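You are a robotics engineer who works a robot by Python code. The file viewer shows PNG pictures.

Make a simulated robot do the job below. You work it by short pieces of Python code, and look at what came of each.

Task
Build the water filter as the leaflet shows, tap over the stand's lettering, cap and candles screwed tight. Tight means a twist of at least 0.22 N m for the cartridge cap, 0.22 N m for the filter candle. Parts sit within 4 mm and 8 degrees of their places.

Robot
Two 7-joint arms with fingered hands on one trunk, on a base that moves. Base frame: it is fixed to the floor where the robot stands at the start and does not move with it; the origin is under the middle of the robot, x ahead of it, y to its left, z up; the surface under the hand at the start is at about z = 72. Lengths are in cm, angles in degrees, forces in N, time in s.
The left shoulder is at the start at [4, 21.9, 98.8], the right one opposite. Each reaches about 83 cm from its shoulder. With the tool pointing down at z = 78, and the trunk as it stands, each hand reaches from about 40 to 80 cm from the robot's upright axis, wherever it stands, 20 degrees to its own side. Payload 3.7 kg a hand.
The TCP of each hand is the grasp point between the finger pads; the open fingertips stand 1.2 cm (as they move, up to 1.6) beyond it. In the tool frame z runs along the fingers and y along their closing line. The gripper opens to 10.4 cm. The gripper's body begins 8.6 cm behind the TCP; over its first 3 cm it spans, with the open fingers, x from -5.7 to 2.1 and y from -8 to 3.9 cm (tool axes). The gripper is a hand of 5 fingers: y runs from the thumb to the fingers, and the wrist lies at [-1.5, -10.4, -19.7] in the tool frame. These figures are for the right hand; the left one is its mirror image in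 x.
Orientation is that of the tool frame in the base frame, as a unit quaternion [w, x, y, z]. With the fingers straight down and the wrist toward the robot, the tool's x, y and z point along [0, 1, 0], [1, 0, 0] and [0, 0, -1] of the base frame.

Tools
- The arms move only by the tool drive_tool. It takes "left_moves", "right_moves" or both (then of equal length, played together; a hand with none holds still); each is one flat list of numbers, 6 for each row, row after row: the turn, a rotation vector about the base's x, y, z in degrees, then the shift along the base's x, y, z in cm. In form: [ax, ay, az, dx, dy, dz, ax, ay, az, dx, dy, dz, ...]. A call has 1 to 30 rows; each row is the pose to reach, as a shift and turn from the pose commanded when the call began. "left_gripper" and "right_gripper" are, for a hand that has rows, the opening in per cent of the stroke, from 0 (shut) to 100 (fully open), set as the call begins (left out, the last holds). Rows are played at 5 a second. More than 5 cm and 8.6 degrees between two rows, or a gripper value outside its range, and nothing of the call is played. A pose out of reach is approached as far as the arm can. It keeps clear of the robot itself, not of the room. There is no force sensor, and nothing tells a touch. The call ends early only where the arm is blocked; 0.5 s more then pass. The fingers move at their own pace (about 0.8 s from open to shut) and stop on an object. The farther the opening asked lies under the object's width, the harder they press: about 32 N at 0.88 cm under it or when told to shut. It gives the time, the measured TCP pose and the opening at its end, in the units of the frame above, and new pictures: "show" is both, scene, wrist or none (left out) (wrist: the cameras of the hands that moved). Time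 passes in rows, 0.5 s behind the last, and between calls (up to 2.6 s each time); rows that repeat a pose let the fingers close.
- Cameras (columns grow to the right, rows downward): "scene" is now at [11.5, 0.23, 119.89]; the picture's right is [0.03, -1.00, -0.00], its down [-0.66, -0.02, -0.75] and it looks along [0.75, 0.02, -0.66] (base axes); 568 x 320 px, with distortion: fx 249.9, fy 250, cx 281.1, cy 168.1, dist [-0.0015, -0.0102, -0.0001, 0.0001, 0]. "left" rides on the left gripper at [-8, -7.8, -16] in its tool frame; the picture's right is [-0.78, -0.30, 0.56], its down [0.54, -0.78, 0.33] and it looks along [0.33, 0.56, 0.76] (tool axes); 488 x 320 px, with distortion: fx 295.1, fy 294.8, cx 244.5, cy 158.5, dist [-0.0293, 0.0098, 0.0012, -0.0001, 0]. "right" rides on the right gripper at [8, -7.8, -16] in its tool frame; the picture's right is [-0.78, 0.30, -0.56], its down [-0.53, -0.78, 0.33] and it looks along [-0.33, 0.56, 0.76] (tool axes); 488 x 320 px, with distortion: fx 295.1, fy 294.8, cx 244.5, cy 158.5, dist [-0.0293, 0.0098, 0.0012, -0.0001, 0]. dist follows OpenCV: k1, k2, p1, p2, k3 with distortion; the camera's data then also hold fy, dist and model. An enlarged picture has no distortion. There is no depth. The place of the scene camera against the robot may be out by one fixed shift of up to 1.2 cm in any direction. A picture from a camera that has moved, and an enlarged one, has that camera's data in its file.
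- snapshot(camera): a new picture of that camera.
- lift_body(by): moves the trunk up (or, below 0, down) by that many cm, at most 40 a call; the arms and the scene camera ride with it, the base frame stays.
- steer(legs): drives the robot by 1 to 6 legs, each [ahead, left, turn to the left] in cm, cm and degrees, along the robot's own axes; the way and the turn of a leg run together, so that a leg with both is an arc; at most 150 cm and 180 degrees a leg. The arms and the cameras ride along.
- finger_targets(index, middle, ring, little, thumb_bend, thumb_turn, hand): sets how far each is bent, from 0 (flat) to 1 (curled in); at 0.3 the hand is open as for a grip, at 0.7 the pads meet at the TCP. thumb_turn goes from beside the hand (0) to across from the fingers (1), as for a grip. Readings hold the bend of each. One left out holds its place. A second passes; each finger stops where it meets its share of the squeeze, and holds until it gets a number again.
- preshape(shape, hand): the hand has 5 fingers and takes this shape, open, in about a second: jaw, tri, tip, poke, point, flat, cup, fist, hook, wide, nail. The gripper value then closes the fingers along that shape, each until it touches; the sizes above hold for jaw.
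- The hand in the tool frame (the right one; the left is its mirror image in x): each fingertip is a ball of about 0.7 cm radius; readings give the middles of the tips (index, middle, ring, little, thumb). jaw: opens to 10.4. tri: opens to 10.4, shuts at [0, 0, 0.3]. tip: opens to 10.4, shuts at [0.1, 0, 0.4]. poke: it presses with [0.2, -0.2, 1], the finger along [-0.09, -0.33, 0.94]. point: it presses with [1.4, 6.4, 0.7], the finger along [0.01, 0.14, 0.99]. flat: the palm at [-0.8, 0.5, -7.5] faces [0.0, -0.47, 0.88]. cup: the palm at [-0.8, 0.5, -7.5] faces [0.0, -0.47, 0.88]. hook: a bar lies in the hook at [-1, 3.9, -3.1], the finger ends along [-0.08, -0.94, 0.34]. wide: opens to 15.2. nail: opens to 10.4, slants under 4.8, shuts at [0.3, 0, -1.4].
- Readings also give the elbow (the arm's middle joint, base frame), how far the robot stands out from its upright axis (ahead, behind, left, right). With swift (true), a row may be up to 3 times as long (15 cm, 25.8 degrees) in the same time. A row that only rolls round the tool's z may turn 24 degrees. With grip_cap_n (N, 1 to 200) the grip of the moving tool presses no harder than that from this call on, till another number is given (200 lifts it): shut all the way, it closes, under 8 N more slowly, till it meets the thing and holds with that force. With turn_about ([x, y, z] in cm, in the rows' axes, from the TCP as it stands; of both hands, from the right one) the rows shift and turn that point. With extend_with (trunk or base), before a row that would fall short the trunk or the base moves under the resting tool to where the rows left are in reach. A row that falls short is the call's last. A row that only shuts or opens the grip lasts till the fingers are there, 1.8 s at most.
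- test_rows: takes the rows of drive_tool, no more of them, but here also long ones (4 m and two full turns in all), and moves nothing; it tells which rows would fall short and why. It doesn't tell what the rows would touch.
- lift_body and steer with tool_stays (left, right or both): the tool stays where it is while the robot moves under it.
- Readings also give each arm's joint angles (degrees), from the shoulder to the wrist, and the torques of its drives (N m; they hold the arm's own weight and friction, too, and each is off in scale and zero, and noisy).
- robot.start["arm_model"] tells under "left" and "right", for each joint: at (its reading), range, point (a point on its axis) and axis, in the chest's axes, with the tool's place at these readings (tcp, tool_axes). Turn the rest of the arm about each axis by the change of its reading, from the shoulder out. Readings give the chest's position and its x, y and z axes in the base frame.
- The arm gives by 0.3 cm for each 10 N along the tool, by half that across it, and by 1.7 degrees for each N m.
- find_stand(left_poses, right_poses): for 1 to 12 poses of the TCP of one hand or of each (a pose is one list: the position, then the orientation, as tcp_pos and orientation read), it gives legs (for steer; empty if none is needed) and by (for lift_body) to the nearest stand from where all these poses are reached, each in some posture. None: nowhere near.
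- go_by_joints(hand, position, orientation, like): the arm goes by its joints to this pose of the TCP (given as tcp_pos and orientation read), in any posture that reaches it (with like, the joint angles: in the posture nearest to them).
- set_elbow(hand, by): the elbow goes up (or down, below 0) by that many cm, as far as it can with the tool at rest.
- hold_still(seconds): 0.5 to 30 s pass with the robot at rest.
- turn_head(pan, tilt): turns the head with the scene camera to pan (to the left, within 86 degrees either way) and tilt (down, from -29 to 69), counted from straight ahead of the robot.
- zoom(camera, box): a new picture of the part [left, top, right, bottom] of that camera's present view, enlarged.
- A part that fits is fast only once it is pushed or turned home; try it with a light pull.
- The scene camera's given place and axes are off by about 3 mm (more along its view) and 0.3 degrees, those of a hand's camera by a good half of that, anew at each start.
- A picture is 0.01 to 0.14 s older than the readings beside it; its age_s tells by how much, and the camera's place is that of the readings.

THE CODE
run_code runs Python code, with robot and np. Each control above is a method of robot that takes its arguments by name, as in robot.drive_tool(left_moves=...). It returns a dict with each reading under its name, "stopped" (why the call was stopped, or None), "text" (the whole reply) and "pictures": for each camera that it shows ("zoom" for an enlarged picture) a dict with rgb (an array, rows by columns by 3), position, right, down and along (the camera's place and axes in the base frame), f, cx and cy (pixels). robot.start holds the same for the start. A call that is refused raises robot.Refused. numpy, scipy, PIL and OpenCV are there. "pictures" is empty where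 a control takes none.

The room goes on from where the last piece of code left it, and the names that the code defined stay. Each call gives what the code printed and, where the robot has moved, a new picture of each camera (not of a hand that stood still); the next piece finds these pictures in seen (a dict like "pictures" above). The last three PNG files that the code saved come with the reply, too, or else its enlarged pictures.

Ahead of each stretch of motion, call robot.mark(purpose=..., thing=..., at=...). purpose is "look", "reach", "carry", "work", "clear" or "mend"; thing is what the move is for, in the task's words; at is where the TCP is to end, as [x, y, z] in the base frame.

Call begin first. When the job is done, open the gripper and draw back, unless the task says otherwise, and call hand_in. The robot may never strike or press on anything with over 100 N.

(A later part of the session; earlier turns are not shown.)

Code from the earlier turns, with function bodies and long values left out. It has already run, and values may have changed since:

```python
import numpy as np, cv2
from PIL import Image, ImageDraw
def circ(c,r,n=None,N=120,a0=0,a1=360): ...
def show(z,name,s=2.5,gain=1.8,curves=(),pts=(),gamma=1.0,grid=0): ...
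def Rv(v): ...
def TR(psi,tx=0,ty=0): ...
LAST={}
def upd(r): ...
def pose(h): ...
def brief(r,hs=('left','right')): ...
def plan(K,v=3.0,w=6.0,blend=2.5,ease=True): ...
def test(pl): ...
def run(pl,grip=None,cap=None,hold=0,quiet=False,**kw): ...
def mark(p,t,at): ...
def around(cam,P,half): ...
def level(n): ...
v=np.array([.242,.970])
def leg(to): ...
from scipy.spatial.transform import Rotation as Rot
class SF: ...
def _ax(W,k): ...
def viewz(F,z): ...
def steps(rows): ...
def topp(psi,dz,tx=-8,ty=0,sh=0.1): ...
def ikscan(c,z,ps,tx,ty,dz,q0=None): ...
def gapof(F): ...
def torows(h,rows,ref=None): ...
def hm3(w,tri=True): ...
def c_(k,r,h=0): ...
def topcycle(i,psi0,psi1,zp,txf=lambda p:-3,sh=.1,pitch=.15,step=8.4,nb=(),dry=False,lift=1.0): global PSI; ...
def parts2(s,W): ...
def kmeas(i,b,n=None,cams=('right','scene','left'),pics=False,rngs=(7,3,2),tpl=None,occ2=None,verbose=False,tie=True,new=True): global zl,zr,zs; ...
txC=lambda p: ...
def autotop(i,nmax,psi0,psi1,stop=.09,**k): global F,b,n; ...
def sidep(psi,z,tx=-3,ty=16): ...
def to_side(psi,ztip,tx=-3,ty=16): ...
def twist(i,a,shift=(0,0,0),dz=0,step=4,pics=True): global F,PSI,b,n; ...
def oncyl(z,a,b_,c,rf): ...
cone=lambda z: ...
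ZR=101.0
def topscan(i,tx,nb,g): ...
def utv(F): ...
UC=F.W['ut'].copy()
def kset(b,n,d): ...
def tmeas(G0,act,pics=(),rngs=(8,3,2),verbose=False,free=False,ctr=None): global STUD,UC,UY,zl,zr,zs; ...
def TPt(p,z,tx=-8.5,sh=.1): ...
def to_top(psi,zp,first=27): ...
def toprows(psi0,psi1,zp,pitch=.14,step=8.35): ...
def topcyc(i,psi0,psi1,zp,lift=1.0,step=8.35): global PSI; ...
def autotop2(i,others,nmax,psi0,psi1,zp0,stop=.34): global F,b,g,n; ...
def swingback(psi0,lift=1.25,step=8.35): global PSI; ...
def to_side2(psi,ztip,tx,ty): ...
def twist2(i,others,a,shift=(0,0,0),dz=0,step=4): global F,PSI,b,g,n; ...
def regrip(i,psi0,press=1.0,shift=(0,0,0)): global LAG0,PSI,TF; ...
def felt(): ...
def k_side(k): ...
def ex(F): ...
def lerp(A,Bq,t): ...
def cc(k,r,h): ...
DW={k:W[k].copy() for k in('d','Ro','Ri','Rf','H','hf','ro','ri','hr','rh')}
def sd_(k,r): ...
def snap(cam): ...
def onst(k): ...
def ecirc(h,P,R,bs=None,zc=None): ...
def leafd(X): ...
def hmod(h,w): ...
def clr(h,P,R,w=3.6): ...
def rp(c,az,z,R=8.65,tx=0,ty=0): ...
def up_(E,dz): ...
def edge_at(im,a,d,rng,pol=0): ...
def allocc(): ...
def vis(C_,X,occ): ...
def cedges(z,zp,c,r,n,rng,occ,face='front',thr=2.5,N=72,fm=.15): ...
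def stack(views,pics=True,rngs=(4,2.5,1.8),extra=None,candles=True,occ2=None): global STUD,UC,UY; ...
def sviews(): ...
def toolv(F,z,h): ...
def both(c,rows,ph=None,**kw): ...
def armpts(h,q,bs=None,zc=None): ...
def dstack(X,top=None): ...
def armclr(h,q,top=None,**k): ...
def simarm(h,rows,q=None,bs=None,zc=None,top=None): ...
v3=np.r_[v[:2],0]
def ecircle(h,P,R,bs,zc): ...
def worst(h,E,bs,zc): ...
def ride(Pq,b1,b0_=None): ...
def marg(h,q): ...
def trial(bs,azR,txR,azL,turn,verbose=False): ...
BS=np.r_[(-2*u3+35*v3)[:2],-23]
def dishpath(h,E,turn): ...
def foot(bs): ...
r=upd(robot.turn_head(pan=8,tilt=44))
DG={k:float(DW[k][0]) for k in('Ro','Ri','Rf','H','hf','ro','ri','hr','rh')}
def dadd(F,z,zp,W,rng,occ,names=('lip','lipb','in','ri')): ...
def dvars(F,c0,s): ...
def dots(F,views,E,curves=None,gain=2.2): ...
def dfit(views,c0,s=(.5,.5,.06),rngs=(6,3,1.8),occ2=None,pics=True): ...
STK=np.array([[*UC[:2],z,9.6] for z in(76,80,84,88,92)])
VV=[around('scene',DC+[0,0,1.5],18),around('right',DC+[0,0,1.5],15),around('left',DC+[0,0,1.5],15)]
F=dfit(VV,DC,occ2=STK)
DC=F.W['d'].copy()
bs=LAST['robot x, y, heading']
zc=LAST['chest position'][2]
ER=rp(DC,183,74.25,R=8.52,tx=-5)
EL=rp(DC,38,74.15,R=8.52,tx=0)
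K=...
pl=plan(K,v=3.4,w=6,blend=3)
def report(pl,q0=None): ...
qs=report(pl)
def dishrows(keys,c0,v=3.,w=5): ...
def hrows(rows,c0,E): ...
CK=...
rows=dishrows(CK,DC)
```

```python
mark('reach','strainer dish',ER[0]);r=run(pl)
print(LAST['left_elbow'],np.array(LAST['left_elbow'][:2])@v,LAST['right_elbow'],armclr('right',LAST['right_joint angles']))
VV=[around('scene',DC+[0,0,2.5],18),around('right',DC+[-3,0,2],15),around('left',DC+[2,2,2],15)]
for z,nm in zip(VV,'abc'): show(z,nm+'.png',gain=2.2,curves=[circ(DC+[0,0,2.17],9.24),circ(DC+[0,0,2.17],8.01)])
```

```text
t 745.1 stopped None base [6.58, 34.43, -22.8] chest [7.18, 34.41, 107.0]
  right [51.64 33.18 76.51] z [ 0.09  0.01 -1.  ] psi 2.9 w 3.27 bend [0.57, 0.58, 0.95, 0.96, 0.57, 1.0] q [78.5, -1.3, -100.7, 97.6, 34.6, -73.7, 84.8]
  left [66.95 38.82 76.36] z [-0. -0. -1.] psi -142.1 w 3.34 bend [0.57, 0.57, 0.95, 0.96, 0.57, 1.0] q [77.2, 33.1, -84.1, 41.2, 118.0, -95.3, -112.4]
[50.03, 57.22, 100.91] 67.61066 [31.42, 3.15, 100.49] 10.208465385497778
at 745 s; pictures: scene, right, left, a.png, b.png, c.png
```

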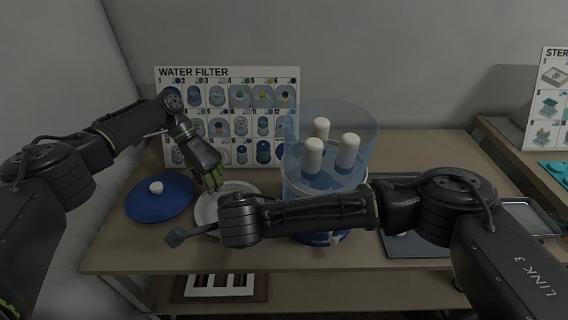

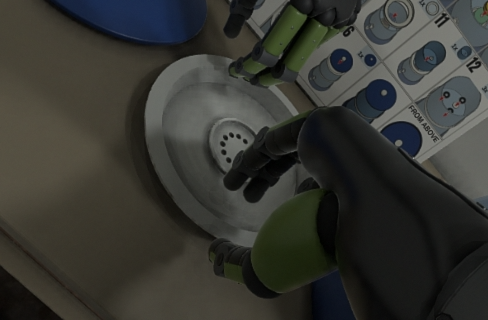

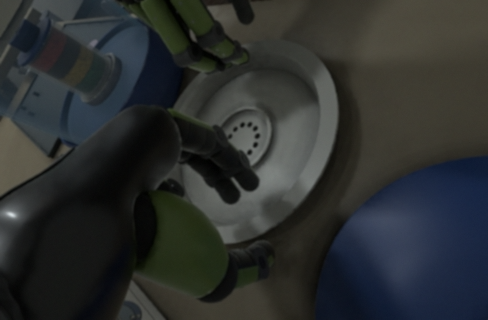

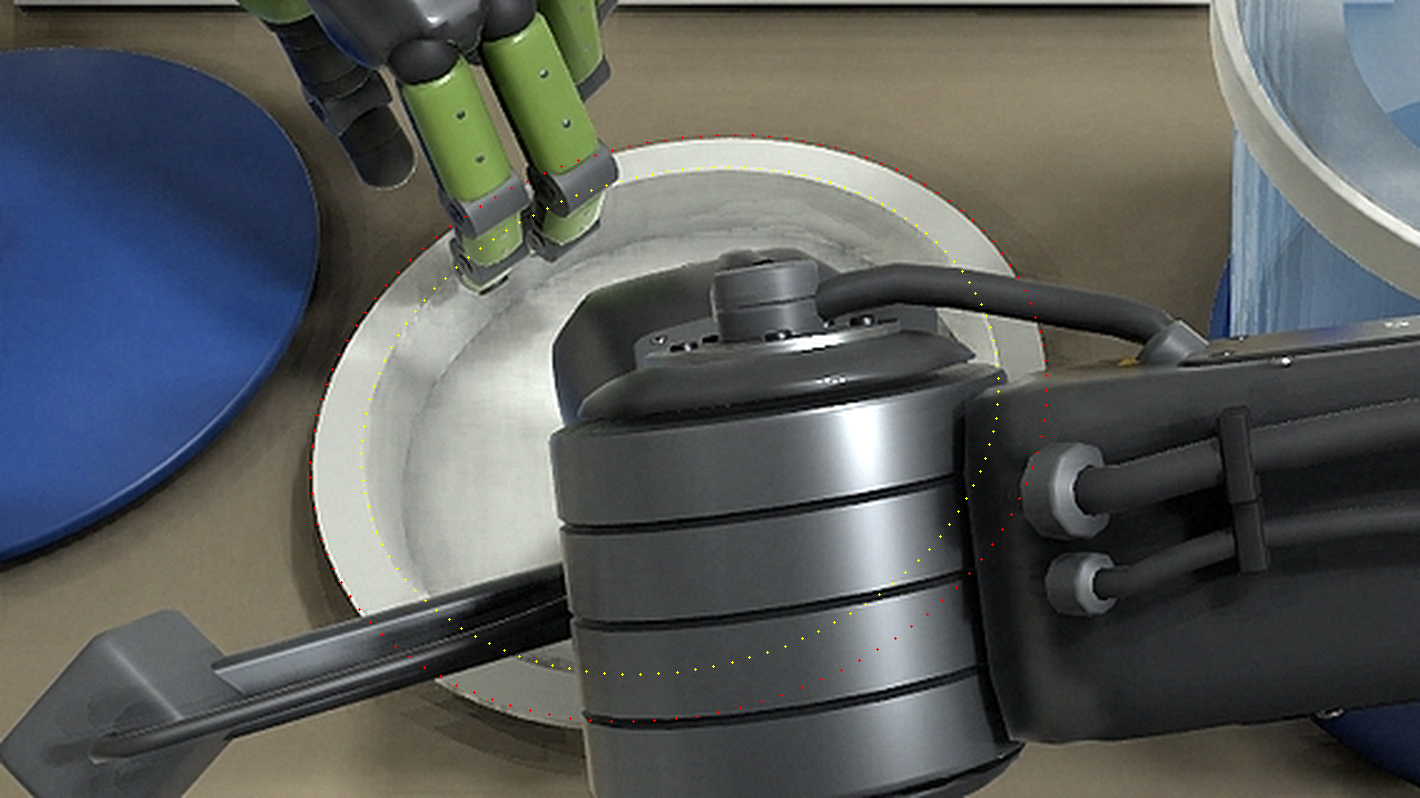

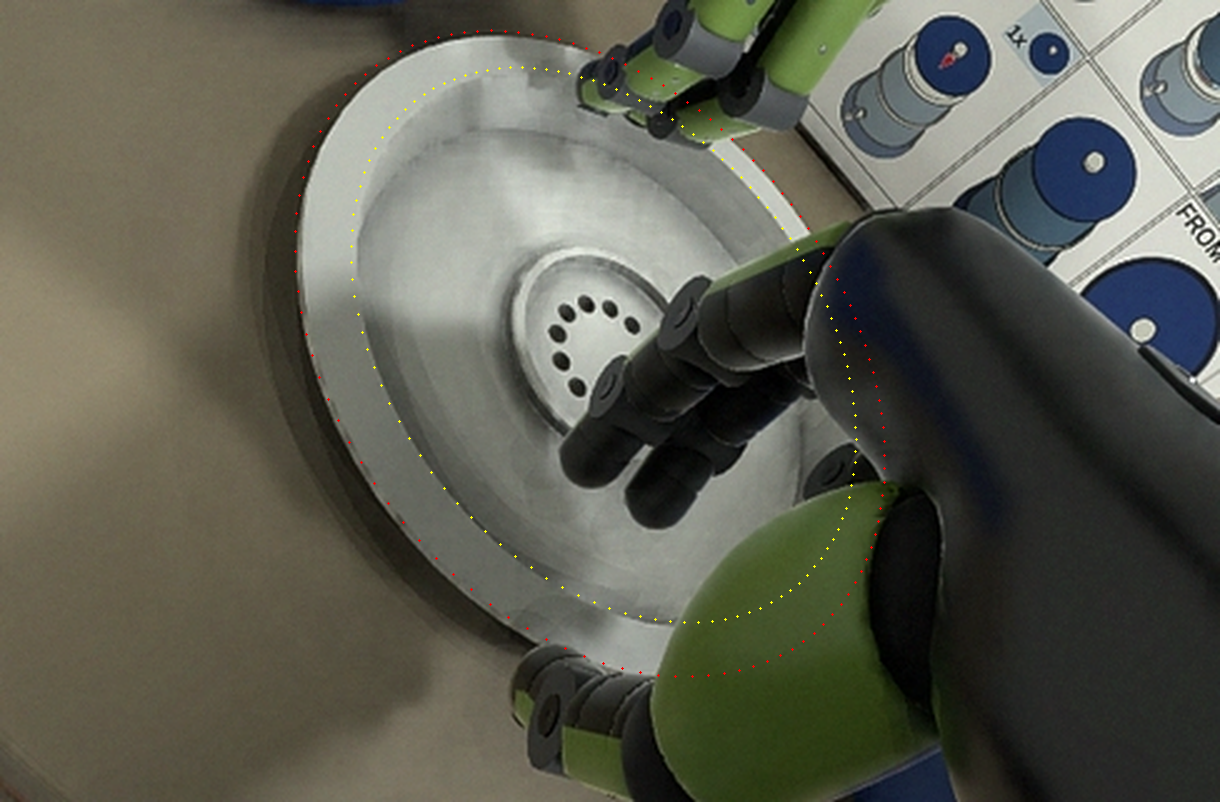

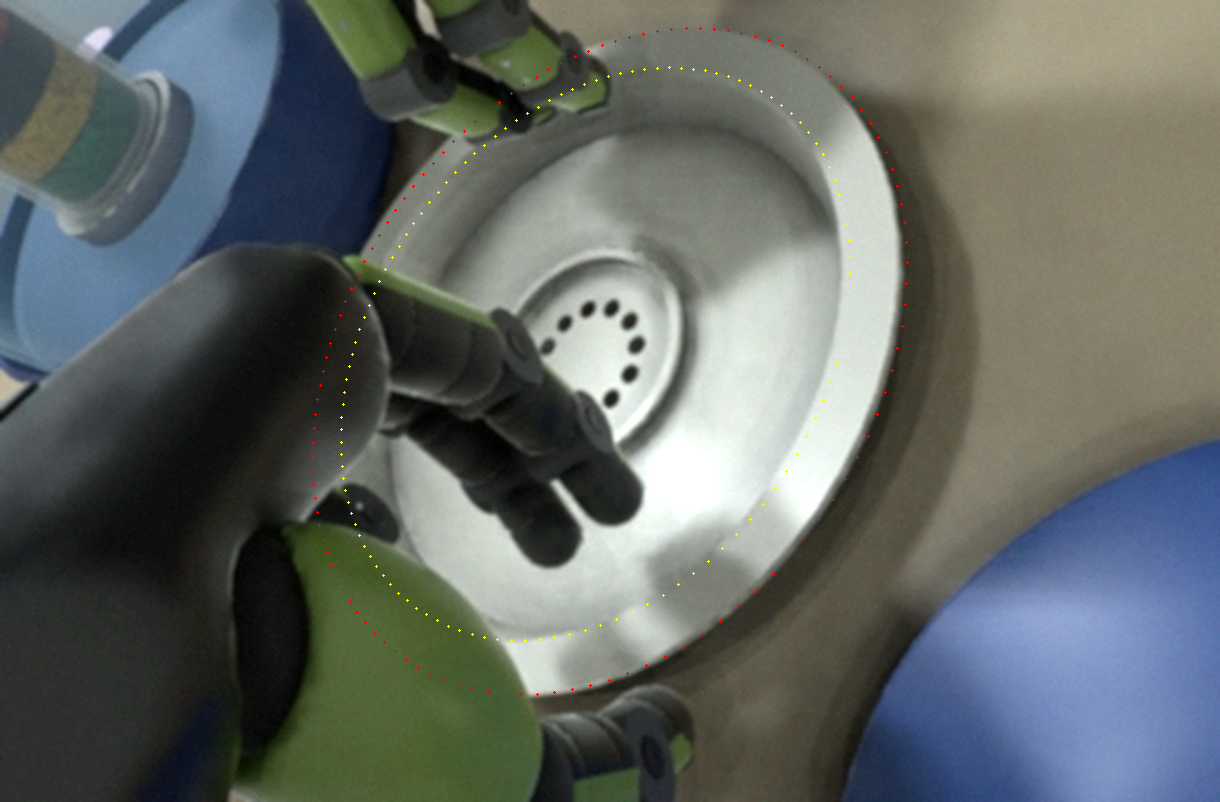

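```python
def armocc():
    o=[]
    for h in('right','left'):
        A=armpts(h,LAST[h+'_joint angles']);P_,R_=pose(h);c=P_+R_@[8*(1 if h=='right' else -1),-7.8,-16]
        o+=[np.c_[np.linspace(A[3],A[5],10),np.full(10,6.)],np.c_[np.linspace(A[5],A[6],3),np.full(3,5.5)]]
    return np.vstack(o)
F=dfit(VV[1:],DC,s=(.15,.15,.05),rngs=(4,2.5,1.8));DC2=F.W['d'].copy()
PH={};MV={}
for h,z,E in(('right',VV[1],ER),('left',VV[2],EL)):
    P_,R_=toolv(F,z,h);MV[h]=E[0]+(DC2-DC)-P_;PH[h]=P_+MV[h];print(h,P_,pose(h)[0],'move',MV[h])
```

```text
dish [60.1  33.42 72.11] H 2.17 Hb 1.99 Ro 9.25 cost 16
right [51.7  33.32 76.56] [51.64 33.18 76.51] move [-0.11 -0.34 -2.3 ]
left [66.92 38.84 76.25] [66.95 38.82 76.36] move [-0.11 -0.17 -2.09]
at 745 s; pictures: a.png, b.png
```

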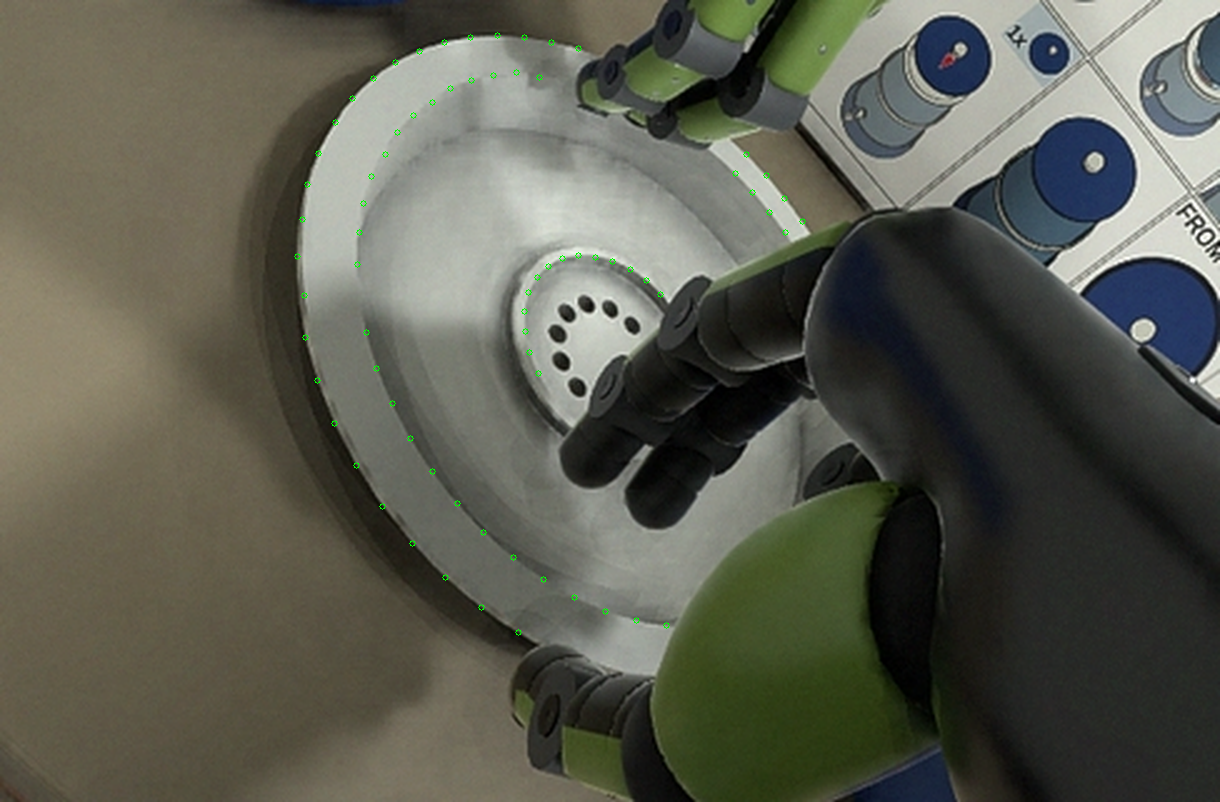

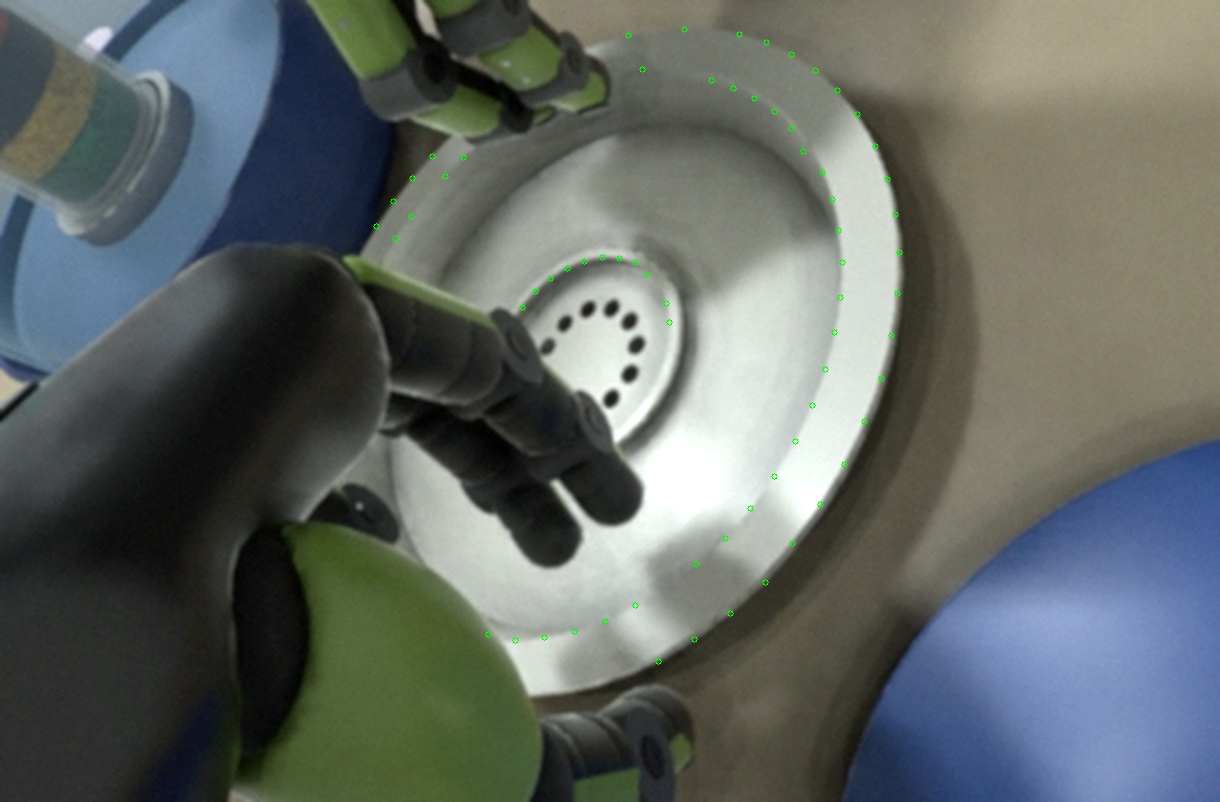

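```python
DC=DC2
r=upd(robot.drive_tool(**{h+'_moves':[float(x) for s_ in([.6,.6,.12],[1,1,.45],[1,1,.85],[1,1,1]) for x in(0,0,0,*(MV[h]*s_))] for h in MV}));brief(r,['right','left'])
r=upd(robot.drive_tool(right_moves=[0.]*12,left_moves=[0.]*12,right_gripper=3,left_gripper=3,grip_cap_n=14));brief(r,['right','left'])
print(LAST['right_fingertips'],LAST['left_fingertips'])
zr=around('right',PH['right'],5);zl=around('left',PH['left'],5);zs=around('scene',PH['left'],8)
for z,nm in((zr,'a'),(zl,'b'),(zs,'c')): show(z,nm+'.png',gain=3)
```

```text
t 746.2 stopped None base [6.58, 34.43, -22.8] chest [7.17, 34.41, 106.99]
  right [51.44 32.8  74.43] z [ 0.09  0.01 -1.  ] psi 2.9 w 3.27 bend [0.57, 0.58, 0.95, 0.96, 0.57, 1.0] q [76.1, -0.7, -102.5, 96.9, 31.7, -72.1, 85.5]
  left [66.87 38.6  74.39] z [ 0. -0. -1.] psi -142.1 w 3.34 bend [0.57, 0.57, 0.95, 0.96, 0.57, 1.0] q [75.2, 31.7, -83.7, 38.8, 117.2, -94.1, -114.3]
t 748.5 stopped None base [6.58, 34.43, -22.8] chest [7.14, 34.42, 106.99]
  right [51.47 32.81 74.47] z [ 0.09  0.   -1.  ] psi 2.9 w 0.86 bend [0.68, 0.68, 1.0, 1.0, 0.65, 1.0] q [76.1, -0.7, -102.5, 96.8, 31.6, -72.1, 85.5]
  left [66.8  38.54 74.35] z [-0. -0. -1.] psi -142.2 w 0.88 bend [0.67, 0.66, 1.0, 1.0, 0.67, 1.0] q [75.2, 31.7, -83.7, 38.7, 117.3, -94.3, -114.4]
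[[0.88, 0.97, 0.43], [-0.84, 0.99, 0.43], [-2.42, -0.67, -6.18], [-3.61, -0.76, -6.82], [0.0, -1.25, 0.22]] [[-0.79, 1.16, 0.4], [0.9, 1.14, 0.4], [2.5, -0.62, -6.24], [3.66, -0.7, -6.78], [0.0, -1.11, 0.26]]
at 749 s; pictures: scene, right, left, a.png, b.png, c.png
```

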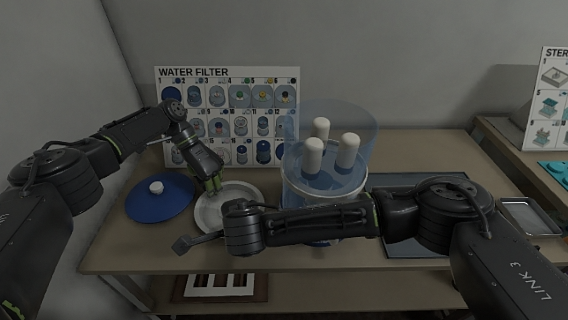

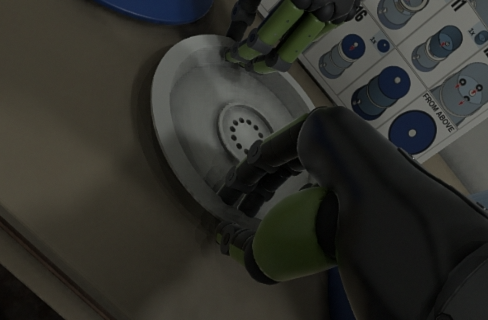

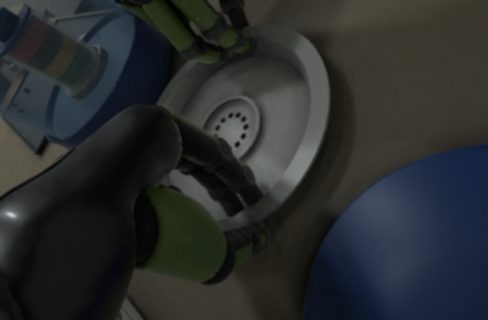

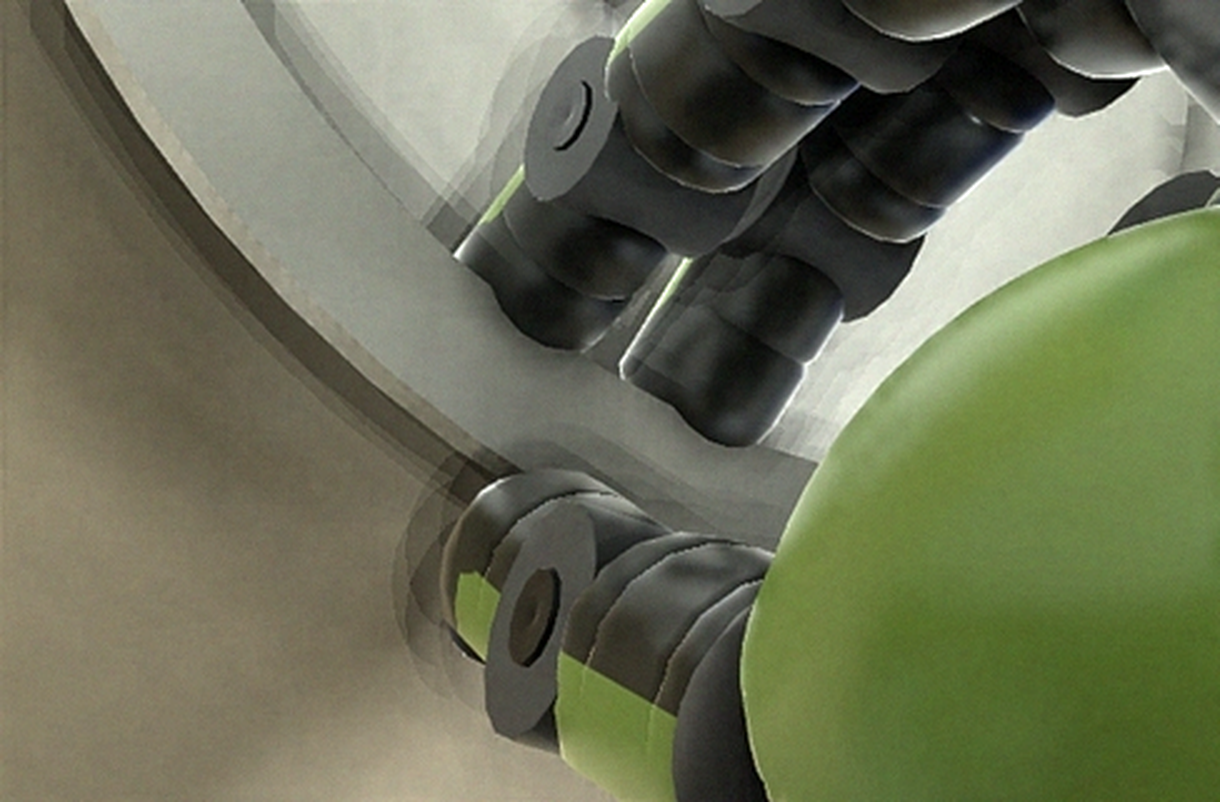

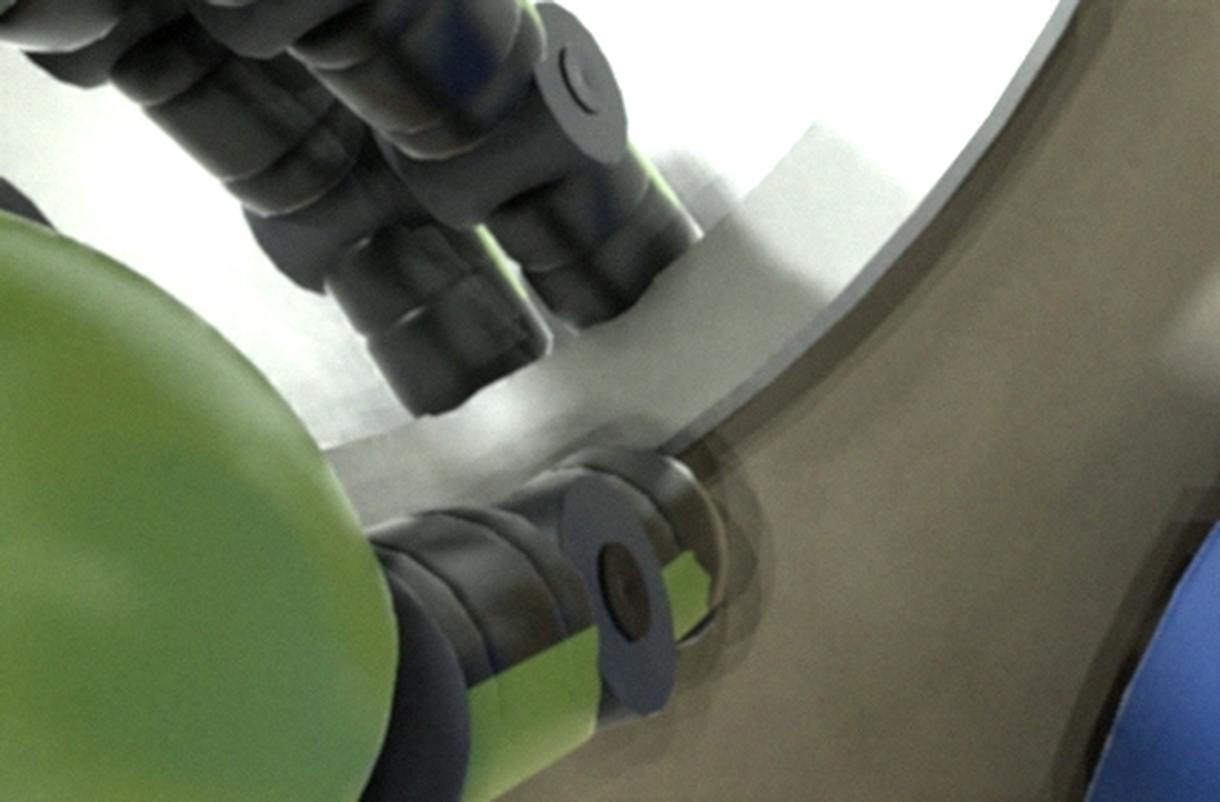

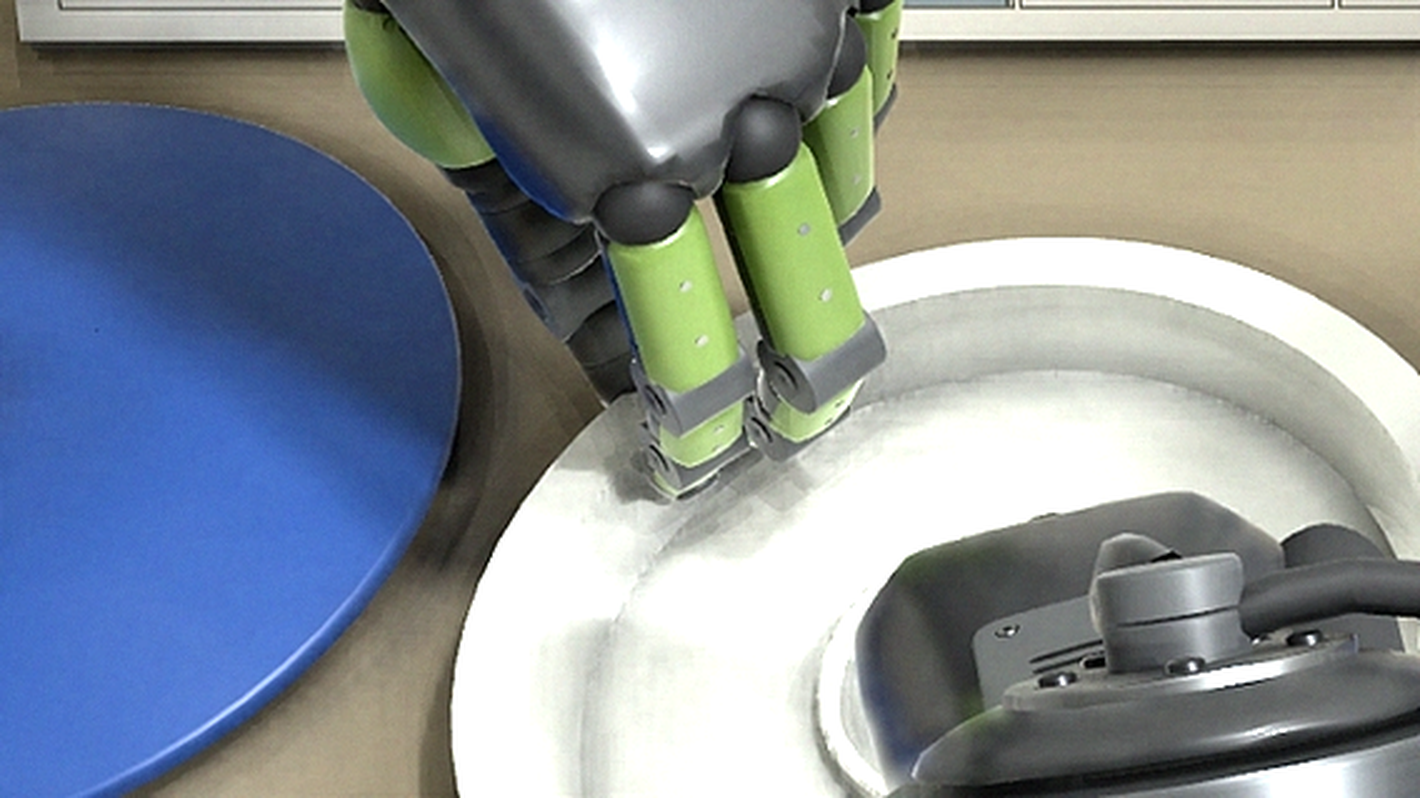

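```python
def dview(c): return [around('right',c+Rv([0,0,DA])@[-3,0,2],15),around('left',c+Rv([0,0,DA])@[2,2,2],15)]
DA=0
def dheld(c,s=(.4,.4,.4,3,3),pics=False,rngs=(5,2.5,1.8)):
    V=dview(c);F=dfit(V,np.r_[c,0,0],s=s,rngs=rngs,pics=pics);d=F.W['d'];out={}
    for h,z in zip(('right','left'),V):
        P_,R_=toolv(F,z,h);T=P_+np.array(LAST[h+'_fingertips'])[[0,1,4]]@R_.T-d[:3];n_=_ax(F.W,'d')[1];out[h]=P_
        print(' ',h,'tips: height over lip top',np.round(T@n_-2.17,2),'radius',np.round(np.linalg.norm(T-np.outer(T@n_,n_),axis=1),2),'w',LAST[h+'_gripper_width'])
    return F,d,out
F,d,PH=dheld(DC,s=(.2,.2,.05,.1,.1));DC=d[:3].copy()
mark('carry','strainer dish',PH['right']+[0,0,2]);both(DC,[(0,[0,0,.25]),(0,[0,0,.9]),(0,[0,0,1.6]),(0,[0,0,2])])
F,d,PH=dheld(DC+[0,0,1.95],pics=True)
```

```text
dish [60.   33.39 72.13 -0.02 -0.04] H 2.17 Hb 2.03 Ro 9.24 cost 15
  right tips: height over lip top [-0.23 -0.23 -0.22] radius [7.54 7.53 9.72] w 0.86
  left tips: height over lip top [-0.48 -0.48 -0.35] radius [7.49 7.52 9.72] w 0.88
t 749.8 stopped None base [6.58, 34.43, -22.8] chest [7.19, 34.41, 106.99]
  right [51.57 32.82 76.25] z [ 0.09  0.01 -1.  ] psi 2.9 w 0.86 bend [0.68, 0.68, 1.0, 1.0, 0.65, 1.0] q [77.8, -0.5, -100.4, 98.2, 33.8, -73.9, 84.5]
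  left [66.66 38.72 76.1 ] z [-0. -0. -1.] psi -142.2 w 0.86 bend [0.67, 0.67, 1.0, 1.0, 0.67, 1.0] q [76.6, 33.2, -82.9, 41.8, 117.1, -95.4, -112.0]
dish [60.04 33.57 74.04  1.14 -2.6 ] H 2.17 Hb 2.00 Ro 9.24 cost 18
  right tips: height over lip top [-0.3  -0.2  -0.27] radius [7.46 7.45 9.64] w 0.86
  left tips: height over lip top [-0.58 -0.54 -0.49] radius [7.39 7.47 9.57] w 0.86
at 750 s; pictures: scene, right, left, a.png, b.png
```

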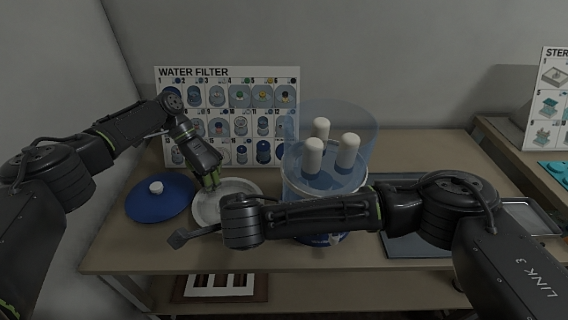

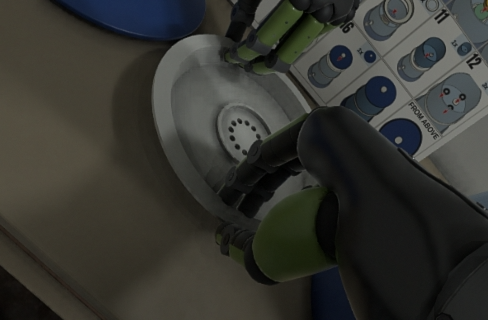

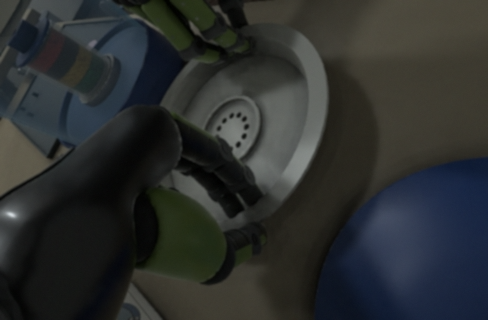

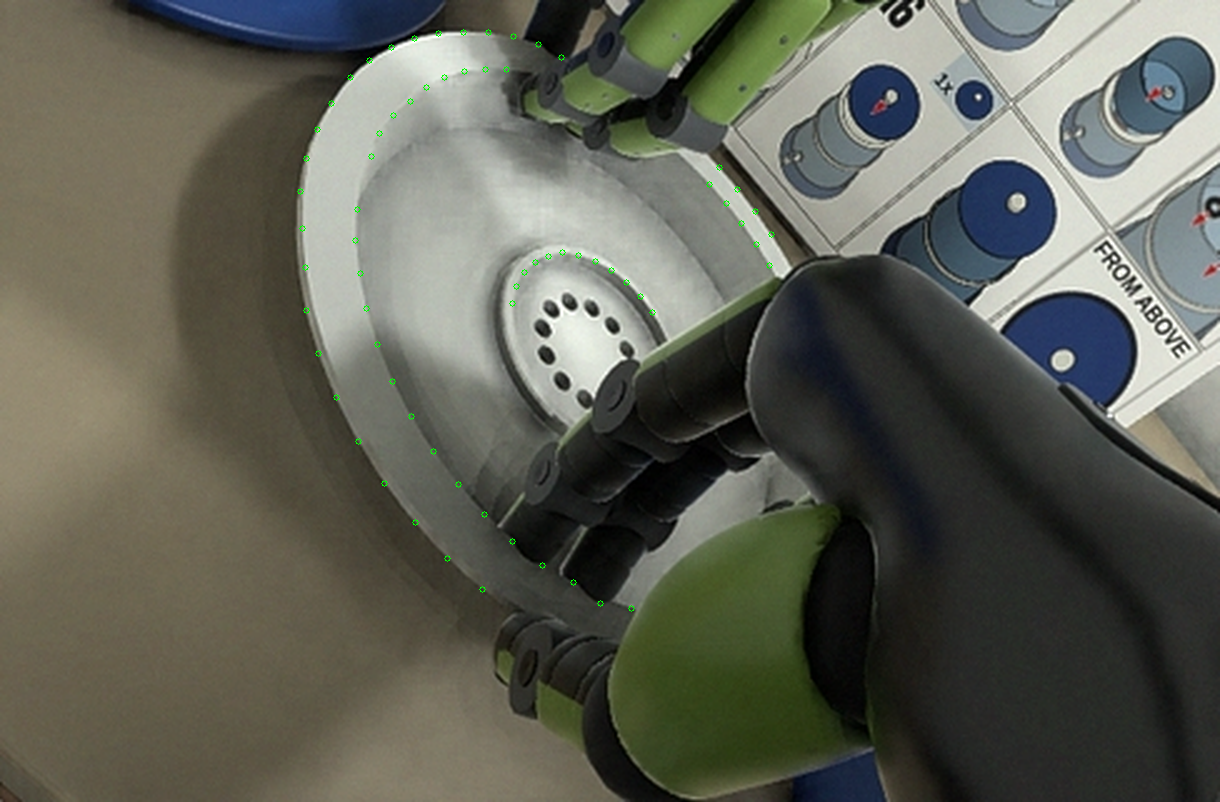

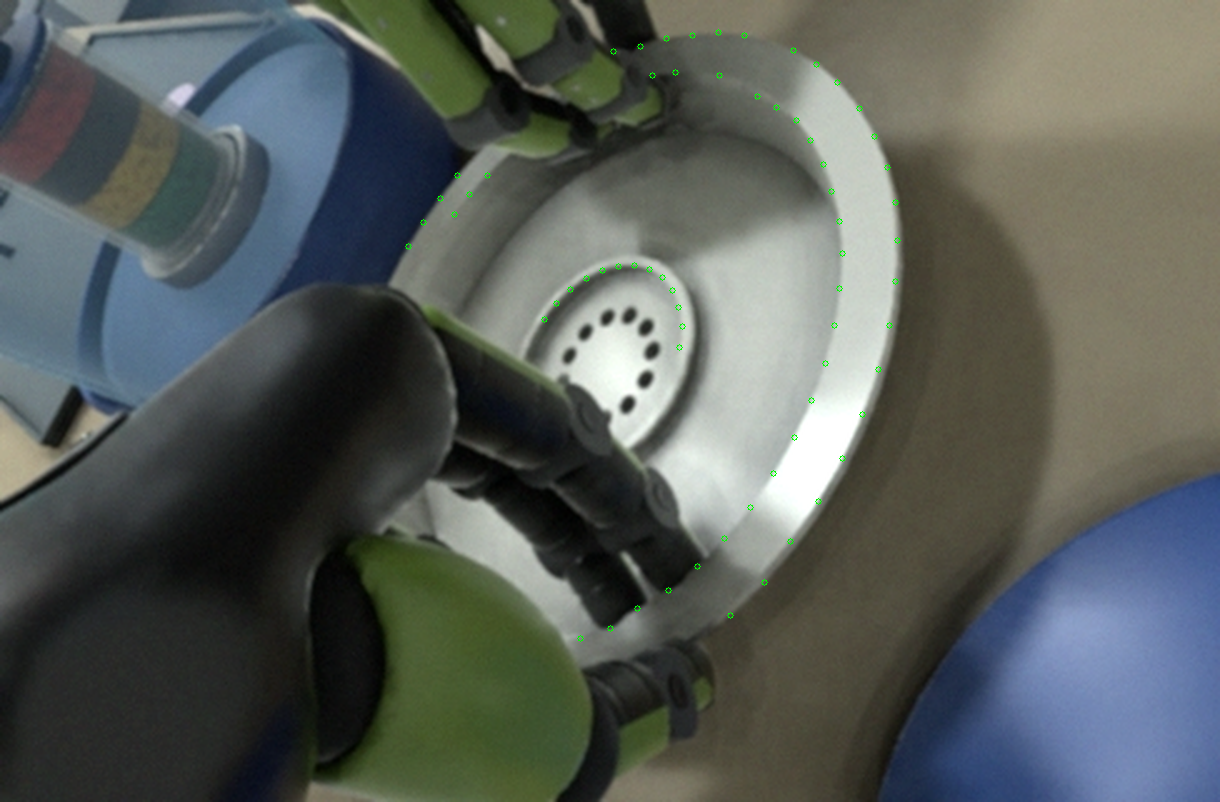

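```python
def both2(c,rows,ph=None,dry=False,**kw):
    """rows: (rotation matrix, shift) of a body held by both hands, turning about c"""
    ph=PH if ph is None else ph;a={}
    for h in('right','left'): a[h+'_moves']=[float(x) for Q,d in rows for x in(*np.degrees(Rot.from_matrix(Q).as_rotvec()),*((Q-np.eye(3))@(ph[h]-c)+np.array(d,float)))]
    if dry: return robot.test_rows(**a)['text']
    r=upd(robot.drive_tool(**a,**kw));brief(r,['right','left']);return r
c0=d[:3].copy();n0=_ax(F.W,'d')[1];Lv=Rot.from_matrix(level(n0)).as_rotvec();print(n0,level(n0)@n0)
CK=[(c0+[0,0,2],0),([59.4,33.5,88],1),([58.2,33,98],4),([57.1,30.3,103.6],10),([55,20,104.6],28),([*UC[:2],103.8],40),([*UC[:2],ZR+1.0],40)]
rw=dishrows(CK,c0,v=2.6);rows=[(Rv([0,0,a])@Rot.from_rotvec(Lv*min(1,(j+1)/7)).as_matrix(),dd) for j,(a,dd) in enumerate(rw)];print(len(rows))
hr={h:[(c0+dd+Q@(PH[h]-c0),Q@pose(h)[1]) for Q,dd in rows] for h in PH};report(hr)
print('dish-stack',[round(float(dstack(np.vstack([circ(c0+dd+[0,0,2],9.24),circ(c0+dd,7.8)])).min()),1) for Q,dd in rows]);print(both2(c0,rows,dry=True)[:300])
```

```text
[ 0.02 -0.05  1.  ] [-0. -0.  1.]
26
right arm-stack [10, 10, 10, 10, 11, 11, 12, 14, 15, 16, 18, 19, 21, 22, 22, 21, 21, 21, 21, 21, 21, 21, 21, 21, 20, 19] worst 9.5 | v  worst 22.0 | marg [21, 21, 21, 21, 21, 21, 22, 22, 22, 23, 24, 25, 26, 26, 28, 29, 31, 33, 34, 35, 35, 34, 33, 33, 35, 35] err 0.01
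   hand-stack [6, 6, 7, 7, 7, 7, 7, 7, 7, 7, 7, 7, 8, 8, 7, 6, 5, 4, 4, 4, 4, 4, 4, 4, 3, 2] {'leaf': 33.6, 'stack': 2.1, 'knob': 53.5, 'lid': 49.2}
left arm-stack [27, 27, 27, 27, 27, 27, 27, 28, 28, 29, 30, 30, 31, 31, 31, 30, 29, 27, 26, 25, 24, 23, 22, 21, 20, 19] worst 20.6 | v [67, 68, 68, 69, 70, 70, 71, 71, 71, 71, 71, 71, 71, 71, 71, 71, 71, 71, 70, 70, 69, 68, 67, 67, 67, 67] worst 71.2 | marg [18, 18, 17, 16, 15, 13, 12, 10, 9, 8, 6, 6, 6, 7, 10, 13, 17, 21, 25, 29, 33, 37, 39, 40, 42, 42] err 0.02
   hand-stack [14, 15, 15, 15, 15, 15, 15, 15, 14, 14, 14, 14, 14, 14, 13, 12, 10, 8, 7, 6, 5, 4, 4, 4, 2, 2] {'leaf': 29.0, 'stack': 1.8, 'knob': 40.0, 'lid': 37.3}
dish-stack [4.3, 4.3, 4.3, 4.3, 4.2, 4.2, 4.1, 4.0, 3.9, 3.7, 3.4, 3.1, 3.5, 3.3, 3.0, 3.1, 3.4, 3.5, 3.6, 3.6, 3.5, 3.4, 3.1, 2.8, 1.6, 1.0]
every row is in reach
left fingertips at the last pose, as now bent (base frame): [[54.6, 18.9, 103.7], [56.2, 18.6, 103.8], [57.8, 20.0, 110.7], [59.0, 19.8, 111.4], [55.8, 20.9, 103.8]]
right fingertips at the last pose, as now bent (base frame): [[47.7, 7.0, 103.8], [49.0, 5.7, 103.8], [48.2, 3.3
at 750 s; pictures: scene
```

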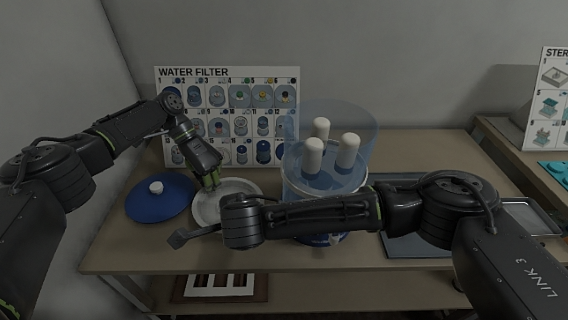

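```python
mark('carry','strainer dish',hr['right'][-1][0]-[0,0,2.9]);r=both2(c0,rows);DA=40
print(LAST['right_gripper_width'],LAST['left_gripper_width'],np.array(LAST['left_elbow'][:2])@v)
c1=np.r_[UC[:2],ZR+1.0];F,d,PH=dheld(c1)
VV=[around('scene',np.r_[UC[:2],97],22),around('right',np.r_[UC[:2]+[-2,-2],97],17),around('left',np.r_[UC[:2]+[0,3],97],17)]
for z,nm in zip(VV,'abc'): show(z,nm+'.png',gain=2.2,curves=[circ(np.r_[UC[:2],ZR],8.79),circ(d[:3]+[0,0,2.1],9.24,_ax(F.W,'d')[1])])
```

```text
t 755.9 stopped None base [6.58, 34.43, -22.8] chest [7.02, 34.39, 106.77]
  right [ 47.66   5.55 104.23] z [ 0.1   0.04 -0.99] psi 43.3 w 0.86 bend [0.69, 0.68, 1.0, 1.0, 0.65, 1.0] q [87.7, 41.3, -55.3, 97.5, 97.2, -80.4, -9.4]
  left [ 55.71  19.79 104.25] z [ 0.05 -0.03 -1.  ] psi -101.9 w 0.98 bend [0.68, 0.68, 1.0, 1.0, 0.67, 1.0] q [106.5, 32.3, -82.8, 82.9, 116.2, -71.9, -26.9]
0.86 0.98 67.06064
dish [ 53.86  11.54 101.97   1.78  -1.52] H 2.16 Hb 2.04 Ro 9.23 cost 17
  right tips: height over lip top [-0.3  -0.09 -0.15] radius [7.46 7.63 9.7 ] w 0.86
  left tips: height over lip top [-0.48 -0.41 -0.47] radius [7.4  7.42 9.59] w 0.98
at 756 s; pictures: scene, right, left, a.png, b.png, c.png
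```

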